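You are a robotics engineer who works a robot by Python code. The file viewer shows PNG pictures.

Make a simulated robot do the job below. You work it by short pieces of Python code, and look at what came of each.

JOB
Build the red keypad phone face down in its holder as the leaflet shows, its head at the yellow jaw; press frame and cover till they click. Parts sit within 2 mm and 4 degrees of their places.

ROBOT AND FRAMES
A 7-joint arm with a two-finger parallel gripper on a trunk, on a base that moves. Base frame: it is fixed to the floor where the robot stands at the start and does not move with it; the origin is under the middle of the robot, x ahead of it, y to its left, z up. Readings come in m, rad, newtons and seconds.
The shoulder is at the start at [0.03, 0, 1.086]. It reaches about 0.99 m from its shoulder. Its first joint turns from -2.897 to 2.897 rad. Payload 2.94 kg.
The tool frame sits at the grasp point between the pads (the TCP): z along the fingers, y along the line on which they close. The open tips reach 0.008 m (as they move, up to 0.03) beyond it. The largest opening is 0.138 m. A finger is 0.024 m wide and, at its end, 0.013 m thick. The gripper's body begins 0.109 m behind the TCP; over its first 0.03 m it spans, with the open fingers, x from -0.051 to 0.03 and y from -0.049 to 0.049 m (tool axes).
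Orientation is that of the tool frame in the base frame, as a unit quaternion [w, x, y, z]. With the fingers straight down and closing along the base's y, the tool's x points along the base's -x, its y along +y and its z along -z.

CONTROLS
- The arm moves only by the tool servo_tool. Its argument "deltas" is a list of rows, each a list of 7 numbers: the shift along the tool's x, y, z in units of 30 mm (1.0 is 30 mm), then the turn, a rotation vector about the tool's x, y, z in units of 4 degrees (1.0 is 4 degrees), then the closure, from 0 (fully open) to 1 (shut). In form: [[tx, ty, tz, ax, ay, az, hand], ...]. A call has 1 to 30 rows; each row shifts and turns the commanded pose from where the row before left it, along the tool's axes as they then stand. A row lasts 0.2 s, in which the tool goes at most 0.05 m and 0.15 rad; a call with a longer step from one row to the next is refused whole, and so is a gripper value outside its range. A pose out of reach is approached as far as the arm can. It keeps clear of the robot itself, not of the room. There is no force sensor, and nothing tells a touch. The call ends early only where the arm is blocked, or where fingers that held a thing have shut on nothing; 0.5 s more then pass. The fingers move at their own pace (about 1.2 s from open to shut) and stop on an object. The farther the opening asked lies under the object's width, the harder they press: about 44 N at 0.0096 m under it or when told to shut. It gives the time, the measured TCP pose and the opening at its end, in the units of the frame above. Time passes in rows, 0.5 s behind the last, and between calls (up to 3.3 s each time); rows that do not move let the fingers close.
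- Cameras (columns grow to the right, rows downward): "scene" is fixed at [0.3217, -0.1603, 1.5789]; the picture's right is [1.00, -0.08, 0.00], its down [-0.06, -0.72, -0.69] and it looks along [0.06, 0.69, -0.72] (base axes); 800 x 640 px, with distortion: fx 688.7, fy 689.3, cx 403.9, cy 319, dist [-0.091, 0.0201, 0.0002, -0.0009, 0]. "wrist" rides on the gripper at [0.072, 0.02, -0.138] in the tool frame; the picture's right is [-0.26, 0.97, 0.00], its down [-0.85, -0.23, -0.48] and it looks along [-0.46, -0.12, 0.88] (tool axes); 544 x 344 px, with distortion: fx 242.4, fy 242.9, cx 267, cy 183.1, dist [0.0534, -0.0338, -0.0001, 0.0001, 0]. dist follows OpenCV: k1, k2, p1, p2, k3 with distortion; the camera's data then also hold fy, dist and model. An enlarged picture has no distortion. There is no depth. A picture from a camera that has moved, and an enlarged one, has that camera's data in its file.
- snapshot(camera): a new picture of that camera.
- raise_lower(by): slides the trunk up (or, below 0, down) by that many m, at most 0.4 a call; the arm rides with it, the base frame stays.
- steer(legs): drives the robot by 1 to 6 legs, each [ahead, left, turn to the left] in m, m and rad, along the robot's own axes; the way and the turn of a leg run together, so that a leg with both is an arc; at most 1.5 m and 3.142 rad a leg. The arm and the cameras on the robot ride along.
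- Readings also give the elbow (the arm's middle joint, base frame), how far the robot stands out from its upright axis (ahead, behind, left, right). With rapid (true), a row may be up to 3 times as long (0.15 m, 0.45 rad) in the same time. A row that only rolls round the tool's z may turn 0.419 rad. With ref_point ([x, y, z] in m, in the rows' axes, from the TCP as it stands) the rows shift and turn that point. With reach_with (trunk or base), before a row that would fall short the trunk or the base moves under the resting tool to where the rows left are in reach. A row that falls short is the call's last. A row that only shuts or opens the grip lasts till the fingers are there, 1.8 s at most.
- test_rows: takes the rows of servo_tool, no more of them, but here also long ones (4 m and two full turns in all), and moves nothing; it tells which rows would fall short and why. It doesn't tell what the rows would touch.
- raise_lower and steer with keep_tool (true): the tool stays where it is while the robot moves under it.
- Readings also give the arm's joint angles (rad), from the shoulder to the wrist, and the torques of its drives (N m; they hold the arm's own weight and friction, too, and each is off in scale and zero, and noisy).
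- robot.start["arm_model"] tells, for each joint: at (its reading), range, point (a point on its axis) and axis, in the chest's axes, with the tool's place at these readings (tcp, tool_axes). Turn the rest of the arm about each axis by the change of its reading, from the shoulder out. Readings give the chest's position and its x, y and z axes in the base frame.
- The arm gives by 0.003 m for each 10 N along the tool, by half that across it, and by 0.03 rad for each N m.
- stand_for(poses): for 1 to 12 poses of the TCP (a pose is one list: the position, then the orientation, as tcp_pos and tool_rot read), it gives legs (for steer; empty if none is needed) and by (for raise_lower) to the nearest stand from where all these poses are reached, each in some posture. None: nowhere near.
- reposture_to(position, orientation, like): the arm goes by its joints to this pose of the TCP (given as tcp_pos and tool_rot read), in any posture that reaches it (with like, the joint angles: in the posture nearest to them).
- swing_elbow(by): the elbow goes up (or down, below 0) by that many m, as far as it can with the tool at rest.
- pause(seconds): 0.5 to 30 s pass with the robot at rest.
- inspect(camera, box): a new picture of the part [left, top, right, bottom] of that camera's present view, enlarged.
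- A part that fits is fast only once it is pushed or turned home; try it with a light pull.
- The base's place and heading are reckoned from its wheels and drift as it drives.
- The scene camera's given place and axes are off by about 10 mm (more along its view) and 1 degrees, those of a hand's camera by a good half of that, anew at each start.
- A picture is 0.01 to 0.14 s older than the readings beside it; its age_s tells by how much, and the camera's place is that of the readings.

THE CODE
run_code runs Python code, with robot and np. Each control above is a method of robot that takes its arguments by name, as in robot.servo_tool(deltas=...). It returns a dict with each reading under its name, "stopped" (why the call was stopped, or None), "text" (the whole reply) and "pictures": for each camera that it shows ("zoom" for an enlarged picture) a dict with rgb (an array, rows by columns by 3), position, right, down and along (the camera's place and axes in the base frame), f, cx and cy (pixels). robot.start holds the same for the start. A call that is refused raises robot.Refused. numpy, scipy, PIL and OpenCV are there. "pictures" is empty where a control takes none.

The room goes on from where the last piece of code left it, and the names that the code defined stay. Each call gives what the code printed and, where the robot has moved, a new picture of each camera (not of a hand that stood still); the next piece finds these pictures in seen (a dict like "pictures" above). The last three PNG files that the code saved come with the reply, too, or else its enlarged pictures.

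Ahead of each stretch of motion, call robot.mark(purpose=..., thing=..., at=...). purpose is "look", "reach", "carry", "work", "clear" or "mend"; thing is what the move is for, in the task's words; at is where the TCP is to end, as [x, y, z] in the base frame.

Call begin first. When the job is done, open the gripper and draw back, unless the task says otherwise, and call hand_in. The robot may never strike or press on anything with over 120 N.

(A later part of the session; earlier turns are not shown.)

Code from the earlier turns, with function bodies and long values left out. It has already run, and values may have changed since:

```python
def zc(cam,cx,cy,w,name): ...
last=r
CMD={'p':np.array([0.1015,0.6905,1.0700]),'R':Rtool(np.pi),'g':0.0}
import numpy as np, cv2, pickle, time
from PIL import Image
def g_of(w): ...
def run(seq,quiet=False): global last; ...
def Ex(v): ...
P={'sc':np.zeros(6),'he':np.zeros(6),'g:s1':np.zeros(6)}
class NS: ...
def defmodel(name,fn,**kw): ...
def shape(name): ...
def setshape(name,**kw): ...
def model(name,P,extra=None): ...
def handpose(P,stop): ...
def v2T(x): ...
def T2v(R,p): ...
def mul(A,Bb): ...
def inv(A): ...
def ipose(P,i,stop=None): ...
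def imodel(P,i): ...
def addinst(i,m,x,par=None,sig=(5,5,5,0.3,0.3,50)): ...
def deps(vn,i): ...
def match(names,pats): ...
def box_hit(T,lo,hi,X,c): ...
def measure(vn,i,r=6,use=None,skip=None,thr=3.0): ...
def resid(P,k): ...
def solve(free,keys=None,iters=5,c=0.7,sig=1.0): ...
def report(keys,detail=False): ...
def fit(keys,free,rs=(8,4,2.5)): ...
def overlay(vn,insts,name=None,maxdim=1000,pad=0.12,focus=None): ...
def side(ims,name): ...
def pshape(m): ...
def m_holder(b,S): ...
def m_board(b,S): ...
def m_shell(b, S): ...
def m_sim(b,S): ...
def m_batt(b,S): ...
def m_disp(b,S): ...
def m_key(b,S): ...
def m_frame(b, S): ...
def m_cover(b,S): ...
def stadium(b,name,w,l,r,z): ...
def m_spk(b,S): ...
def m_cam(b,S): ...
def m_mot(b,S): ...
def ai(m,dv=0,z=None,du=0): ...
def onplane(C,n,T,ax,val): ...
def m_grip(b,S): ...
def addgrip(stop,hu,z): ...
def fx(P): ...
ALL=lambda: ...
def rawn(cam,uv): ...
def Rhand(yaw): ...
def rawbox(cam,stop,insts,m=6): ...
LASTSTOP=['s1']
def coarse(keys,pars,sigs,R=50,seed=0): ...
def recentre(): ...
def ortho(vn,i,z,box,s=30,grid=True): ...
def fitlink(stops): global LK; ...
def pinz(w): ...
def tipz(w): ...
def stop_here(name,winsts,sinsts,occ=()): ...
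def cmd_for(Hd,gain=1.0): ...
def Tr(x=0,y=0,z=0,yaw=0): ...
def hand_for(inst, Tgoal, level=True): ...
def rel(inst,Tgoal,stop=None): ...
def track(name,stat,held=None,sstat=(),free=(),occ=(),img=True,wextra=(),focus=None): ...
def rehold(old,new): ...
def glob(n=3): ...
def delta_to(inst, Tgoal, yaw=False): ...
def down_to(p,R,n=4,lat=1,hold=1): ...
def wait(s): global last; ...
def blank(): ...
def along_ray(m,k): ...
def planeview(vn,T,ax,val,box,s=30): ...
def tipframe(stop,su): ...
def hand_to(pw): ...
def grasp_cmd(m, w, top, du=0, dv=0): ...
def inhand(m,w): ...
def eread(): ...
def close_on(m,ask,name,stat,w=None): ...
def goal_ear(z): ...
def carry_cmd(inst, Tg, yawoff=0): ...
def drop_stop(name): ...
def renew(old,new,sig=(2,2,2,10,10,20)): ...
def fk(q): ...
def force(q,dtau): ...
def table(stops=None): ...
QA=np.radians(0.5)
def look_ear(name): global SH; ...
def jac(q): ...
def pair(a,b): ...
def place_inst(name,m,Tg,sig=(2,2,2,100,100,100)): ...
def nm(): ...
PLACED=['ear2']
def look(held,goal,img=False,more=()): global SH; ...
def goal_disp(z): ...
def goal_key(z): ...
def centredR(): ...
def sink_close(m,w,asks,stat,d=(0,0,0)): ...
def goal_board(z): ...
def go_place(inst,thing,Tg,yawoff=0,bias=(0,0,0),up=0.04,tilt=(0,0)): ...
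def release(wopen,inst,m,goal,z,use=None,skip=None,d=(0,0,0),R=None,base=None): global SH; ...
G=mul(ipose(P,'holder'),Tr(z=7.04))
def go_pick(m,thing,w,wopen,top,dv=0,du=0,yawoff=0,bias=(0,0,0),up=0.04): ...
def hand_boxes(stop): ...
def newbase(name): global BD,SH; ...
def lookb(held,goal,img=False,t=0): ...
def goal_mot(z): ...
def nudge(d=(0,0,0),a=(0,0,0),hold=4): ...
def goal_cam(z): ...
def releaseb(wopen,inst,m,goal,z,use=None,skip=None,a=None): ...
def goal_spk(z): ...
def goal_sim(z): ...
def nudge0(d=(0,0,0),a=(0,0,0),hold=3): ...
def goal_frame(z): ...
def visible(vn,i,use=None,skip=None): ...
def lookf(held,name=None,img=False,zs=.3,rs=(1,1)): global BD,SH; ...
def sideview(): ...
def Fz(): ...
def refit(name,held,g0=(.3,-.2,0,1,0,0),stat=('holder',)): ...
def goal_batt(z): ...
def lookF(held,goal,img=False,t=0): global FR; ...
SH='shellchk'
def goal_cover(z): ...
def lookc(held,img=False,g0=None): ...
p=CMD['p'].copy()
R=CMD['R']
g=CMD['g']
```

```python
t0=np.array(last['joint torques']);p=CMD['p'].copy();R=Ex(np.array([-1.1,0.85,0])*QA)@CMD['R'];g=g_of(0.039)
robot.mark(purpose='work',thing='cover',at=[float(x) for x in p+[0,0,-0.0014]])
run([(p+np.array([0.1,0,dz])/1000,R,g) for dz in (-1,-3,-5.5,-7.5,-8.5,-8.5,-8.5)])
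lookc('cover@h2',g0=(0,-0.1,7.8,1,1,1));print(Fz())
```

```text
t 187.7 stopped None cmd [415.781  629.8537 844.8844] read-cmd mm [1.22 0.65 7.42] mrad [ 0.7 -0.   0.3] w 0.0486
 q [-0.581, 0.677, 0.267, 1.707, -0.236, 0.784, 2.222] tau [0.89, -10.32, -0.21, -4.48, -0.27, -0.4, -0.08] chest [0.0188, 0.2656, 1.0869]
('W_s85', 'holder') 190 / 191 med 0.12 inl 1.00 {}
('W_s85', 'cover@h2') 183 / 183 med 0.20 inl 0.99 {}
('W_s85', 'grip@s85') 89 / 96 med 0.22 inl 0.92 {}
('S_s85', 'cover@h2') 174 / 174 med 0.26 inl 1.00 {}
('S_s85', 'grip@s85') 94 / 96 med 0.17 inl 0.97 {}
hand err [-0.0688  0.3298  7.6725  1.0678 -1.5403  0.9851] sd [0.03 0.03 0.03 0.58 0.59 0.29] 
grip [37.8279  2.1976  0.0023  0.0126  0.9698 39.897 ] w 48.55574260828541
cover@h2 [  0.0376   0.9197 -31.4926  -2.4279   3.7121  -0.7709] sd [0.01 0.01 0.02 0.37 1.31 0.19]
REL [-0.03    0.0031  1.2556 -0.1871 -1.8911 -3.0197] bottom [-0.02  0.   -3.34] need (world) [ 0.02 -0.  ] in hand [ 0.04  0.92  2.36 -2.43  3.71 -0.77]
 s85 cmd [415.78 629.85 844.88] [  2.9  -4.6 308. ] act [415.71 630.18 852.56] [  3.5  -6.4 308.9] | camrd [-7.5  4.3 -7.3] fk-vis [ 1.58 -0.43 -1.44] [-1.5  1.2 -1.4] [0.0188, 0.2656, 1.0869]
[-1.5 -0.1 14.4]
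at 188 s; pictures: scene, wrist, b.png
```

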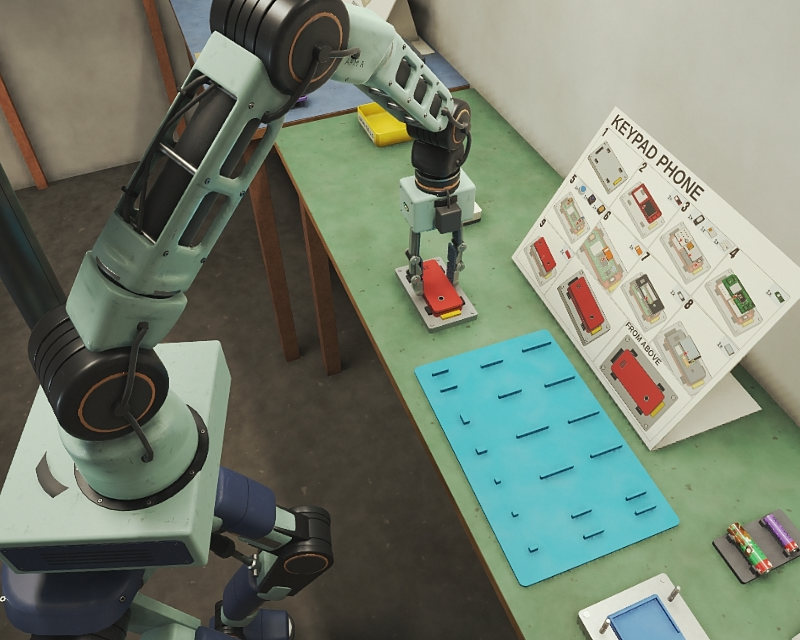

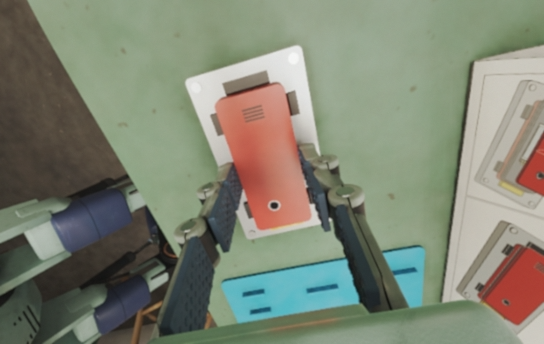

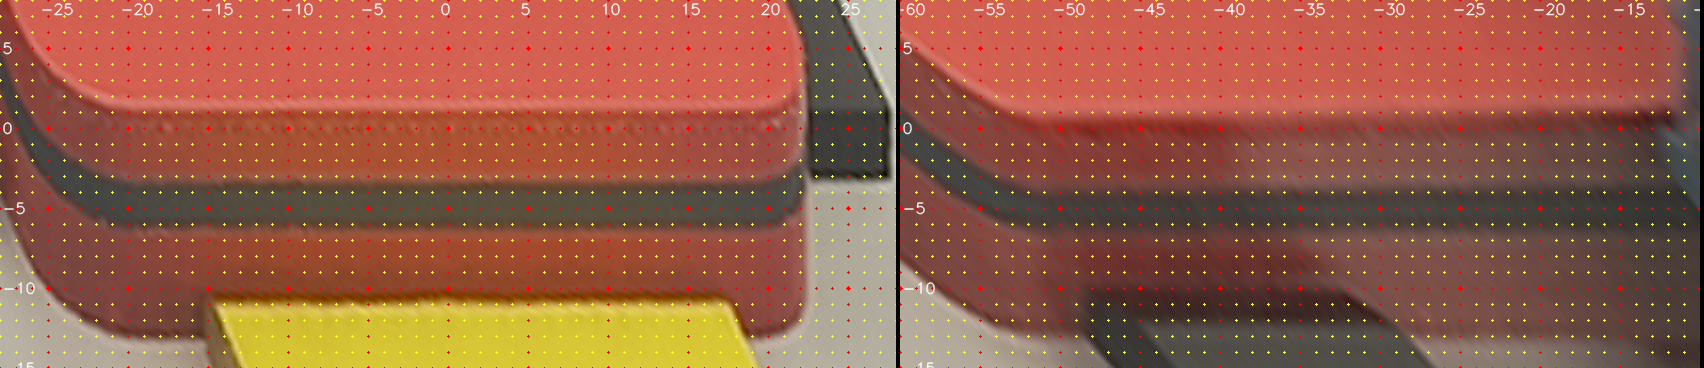

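```python
p0=CMD['p'].copy();R=CMD['R'];g=CMD['g']
robot.mark(purpose='work',thing='cover',at=[float(x) for x in p0+np.array([0.2,0,9.0])/1000])
run([(p0+np.array([0.2,0,dz])/1000,R,g) for dz in (-2,-3.5,-3.5,-3.5,0,4,7,8.2,9,9,9)])
lookc('cover@h2',g0=(0,-0.1,0.4,1,0,1),img=True);print(Fz())
T=mul(ipose(P,'cover@h2',LASTSTOP[0]),Tr(0,0,-1.26));vn='S_'+LASTSTOP[0]
side([planeview(vn,T,1,-56.95,(-28,-17,28,6),s=16),planeview(vn,T,0,-24.48,(-60,-17,-10,6),s=16)],'b.png')
```

```text
t 190.0 stopped None cmd [415.981  629.8537 853.8844] read-cmd mm [-0.28  0.45  0.22] mrad [ 2.7 -4.   3. ] w 0.0486
 q [-0.581, 0.667, 0.265, 1.717, -0.234, 0.778, 2.22] tau [0.68, -17.61, 0.6, -8.13, -0.18, 0.21, 0.0] chest [0.0184, 0.2664, 1.0855]
('W_s86', 'holder') 197 / 198 med 0.14 inl 1.00 {}
('W_s86', 'cover@h2') 183 / 183 med 0.20 inl 1.00 {}
('W_s86', 'grip@s86') 93 / 96 med 0.19 inl 0.95 {}
('S_s86', 'cover@h2') 174 / 174 med 0.19 inl 1.00 {'out.H': -0.8}
('S_s86', 'grip@s86') 90 / 96 med 0.14 inl 0.96 {}
hand err [-0.124  -0.4635  0.3971  3.8736 -3.6472  1.9389] sd [0.03 0.03 0.03 0.57 0.58 0.27] 
grip [37.8259  2.1584  0.0073  0.0128  0.9743 39.9406] w 48.55185907469579
cover@h2 [  0.0385   0.9213 -31.4935  -2.4258   3.6354  -0.767 ] sd [0.01 0.01 0.02 0.33 1.19 0.17]
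REL [-0.0437 -0.7287  2.9832  1.8495 -4.8255 -2.0614] bottom [-0.02 -0.72 -1.62] need (world) [-0.2   0.69] in hand [ 0.04  0.92  2.36 -2.43  3.64 -0.77]
 s86 cmd [415.98 629.85 853.88] [  2.9  -4.6 308. ] act [415.86 629.39 854.28] [  5.5  -9.3 309.9] | camrd [-10.1   2.4  -5.7] fk-vis [ 1.03 -0.5  -1.04] [-0.9 -1.2 -0.1] [0.0184, 0.2664, 1.0855]
[-0.1  1.3 -1.8]
at 190 s; pictures: scene, wrist, a.png, b.png
```

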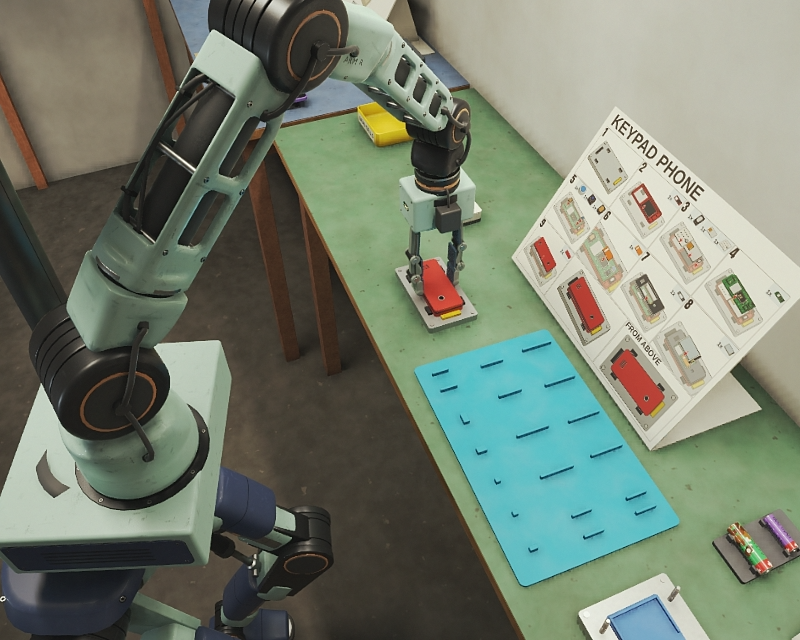

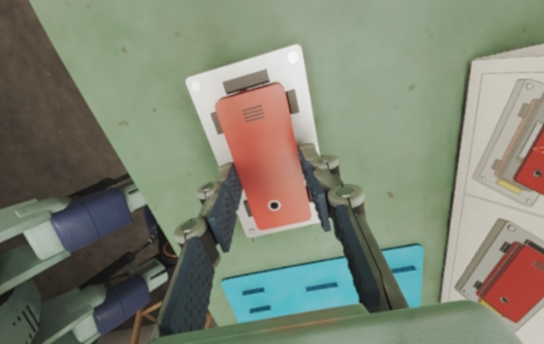

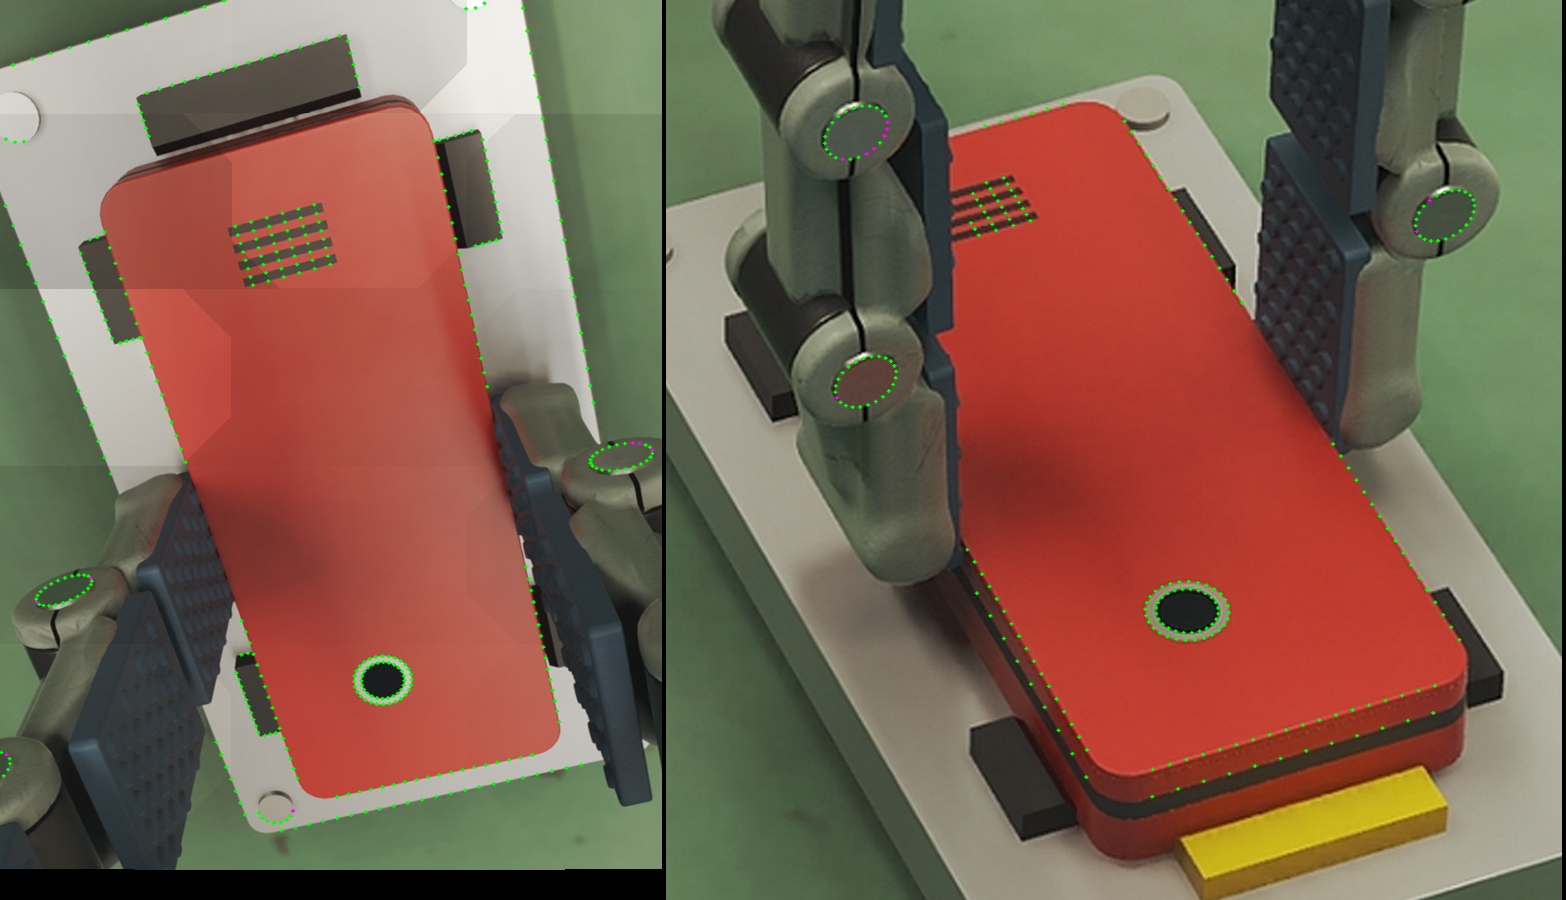

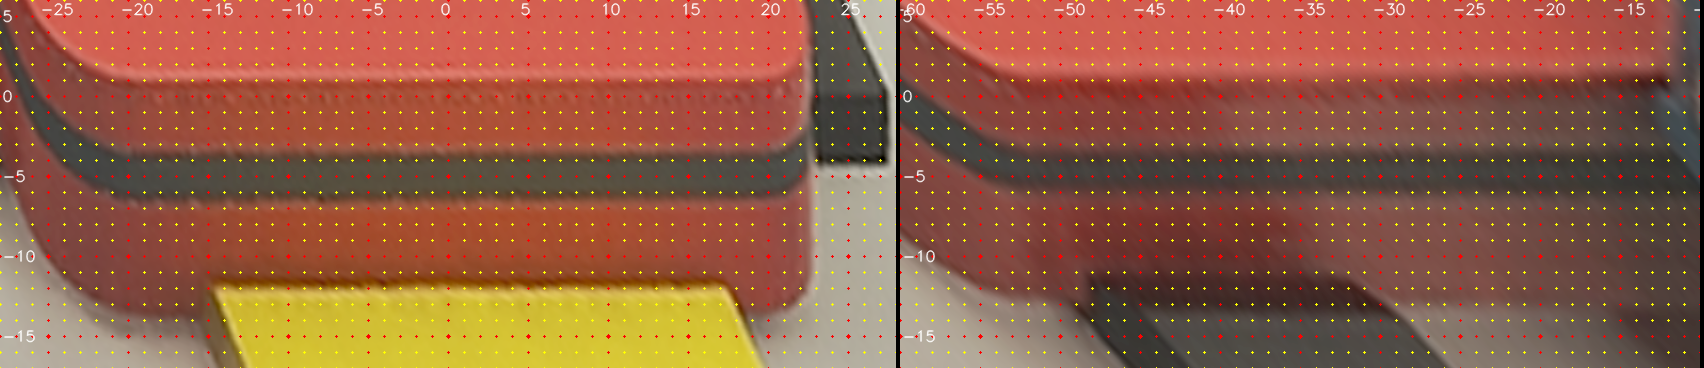

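```python
p=CMD['p']+np.array([0.1,0.4,-2.4])/1000;R=CMD['R'];pe=p+np.array([-0.04,0,0.13])
robot.mark(purpose='clear',thing='cover',at=[float(x) for x in pe])
seq=down_to(p,R,2,1,hold=2)+[(p,R,g_of(0.058))]*2
n=9
for k in range(1,n+1):
    s=(1-np.cos(np.pi*k/n))/2;l=max(0,(s-0.15)/0.85)**1.5
    seq.append((p+np.array([-0.04*l,0,0.13*s]),R,g_of(0.058)*(1-s)))
run(seq)
zc('scene',436,290,90,'a.png')
place_inst('cover2','cover',mul(G,Tr(0,0,7.45)),sig=(1,1,1,10,10,10));PLACED.append('cover2')
track(nm(),['holder','cover2'],None,sstat=['cover2','holder'],free=['cover2'],occ=[SH]+PLACED,img=False)
print('cover in holder',rel('cover2',G))
T=mul(ipose(P,'cover2'),Tr(0,0,-1.26));vn='S_'+LASTSTOP[0]
side([planeview(vn,T,1,-56.95,(-28,-17,28,6),s=10),planeview(vn,T,0,-24.48,(-60,-17,60,6),s=10)],'b.png')
```

```text
t 193.7 stopped None cmd [376.081  630.2537 981.4844] read-cmd mm [-0.78 -0.55  0.52] mrad [3.  3.2 3.1] w 0.138
 q [-0.567, 0.414, 0.342, 1.719, -0.154, 1.03, 2.224] tau [0.82, -14.9, 0.74, -9.4, 0.05, 0.01, -0.09] chest [0.0184, 0.2662, 1.086]
('W_s87', 'holder') 268 / 268 med 0.16 inl 1.00 {}
('W_s87', 'cover2') 208 / 208 med 0.13 inl 0.94 {'out.L': -0.7}
('W_s87', 'grip@s87') 93 / 96 med 0.35 inl 0.99 {}
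('S_s87', 'cover2') 263 / 263 med 0.09 inl 1.00 {'out.F': -0.8}
('S_s87', 'holder') 288 / 294 med 0.19 inl 1.00 {}
('S_s87', 'grip@s87') 96 / 96 med 0.16 inl 0.97 {}
hand err [-0.4899 -0.7993  0.4041  3.2107  1.4726  1.5578] sd [0.03 0.1  0.1  0.67 0.2  0.3 ] 
grip [82.7196 23.5481 -0.0115  0.0087  0.9674 39.9681] w 138.339132903249
cover2 [416.0125 630.6719 821.2505   2.2407   1.0599 309.376 ] sd [0.02 0.03 0.04 0.77 2.31 0.61]
cover in holder [-0.135  -0.2864  7.6248  2.0738  1.1563 -5.6654]
at 194 s; pictures: scene, wrist, a.png, b.png
```

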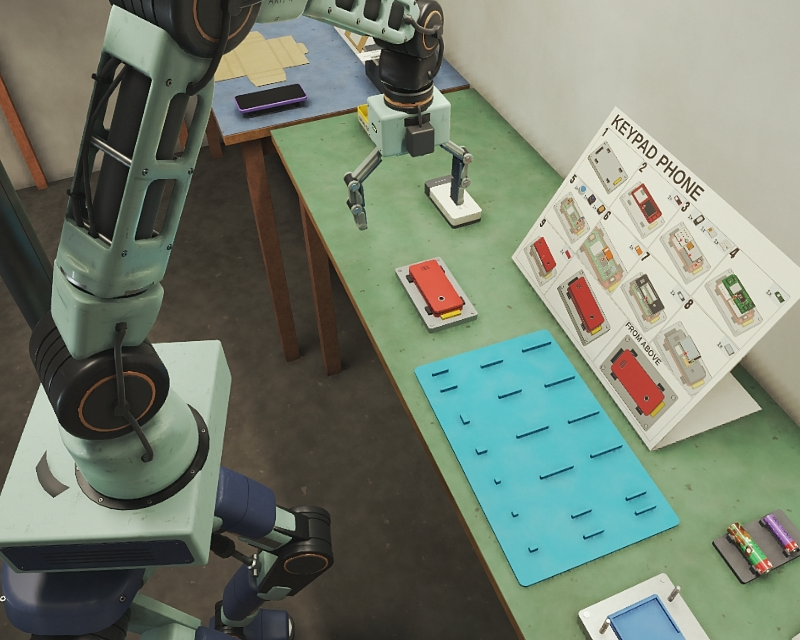

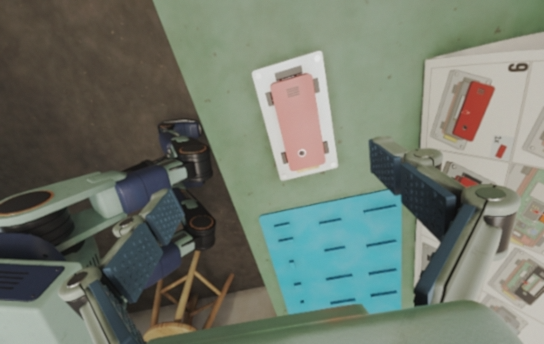

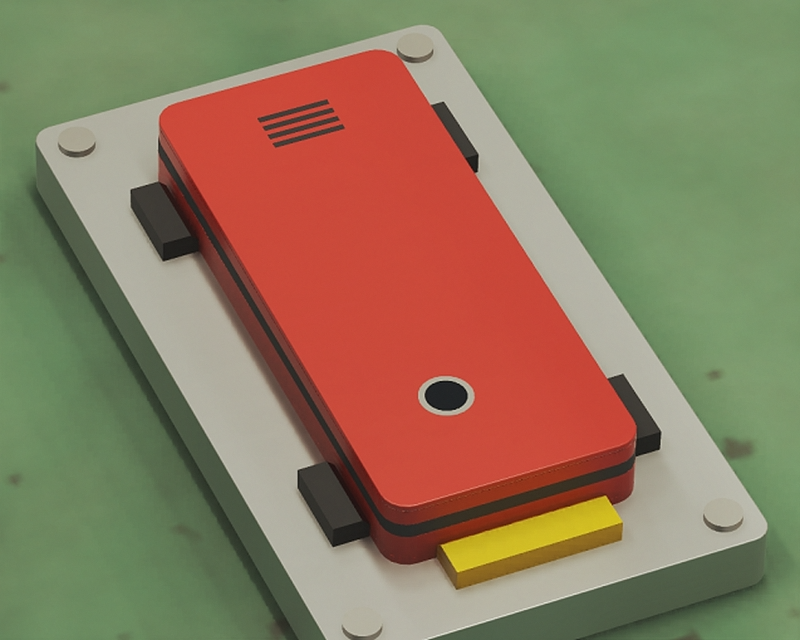

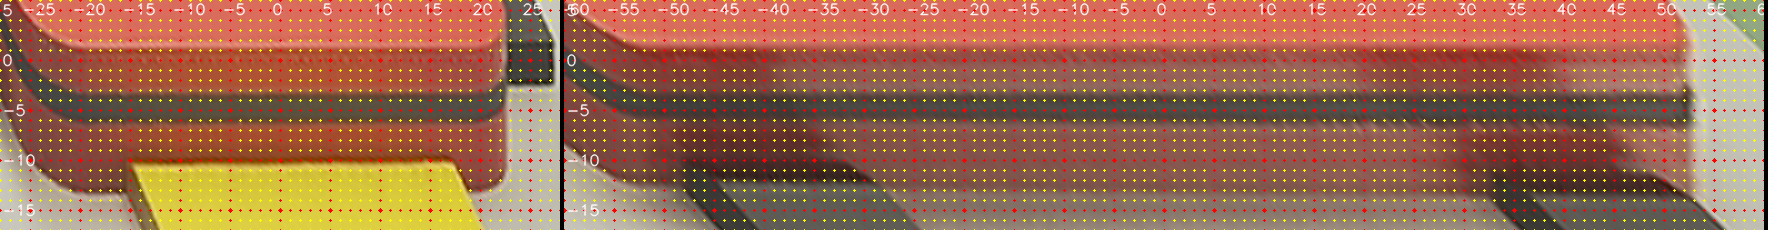

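```python
a=robot.start['pictures']['scene']['rgb'];b=robot.snapshot(camera='scene')['pictures']['scene']['rgb']
Image.fromarray(np.hstack([a,b]).astype(np.uint8)).save('a.png')
```

```text
at 194 s; pictures: a.png
```

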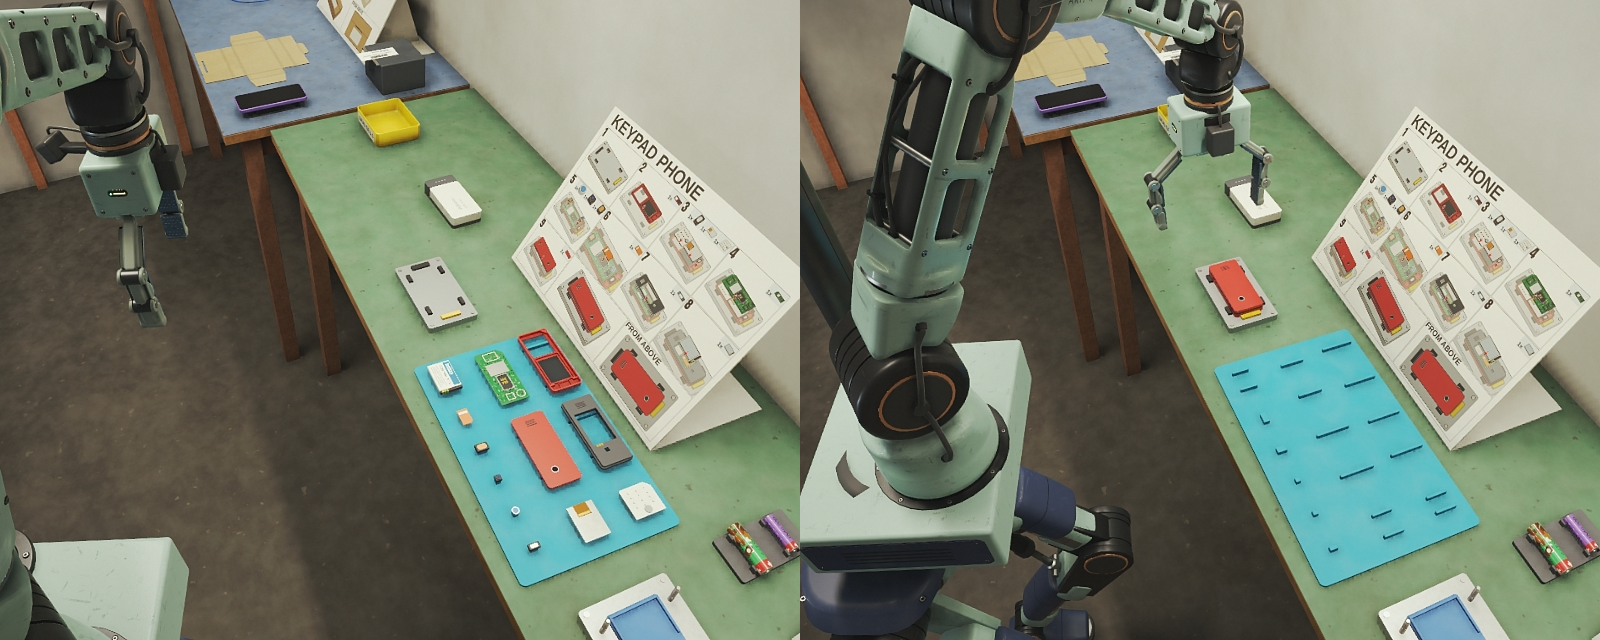

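Request:
hand_in()

```text
Handed in.
```

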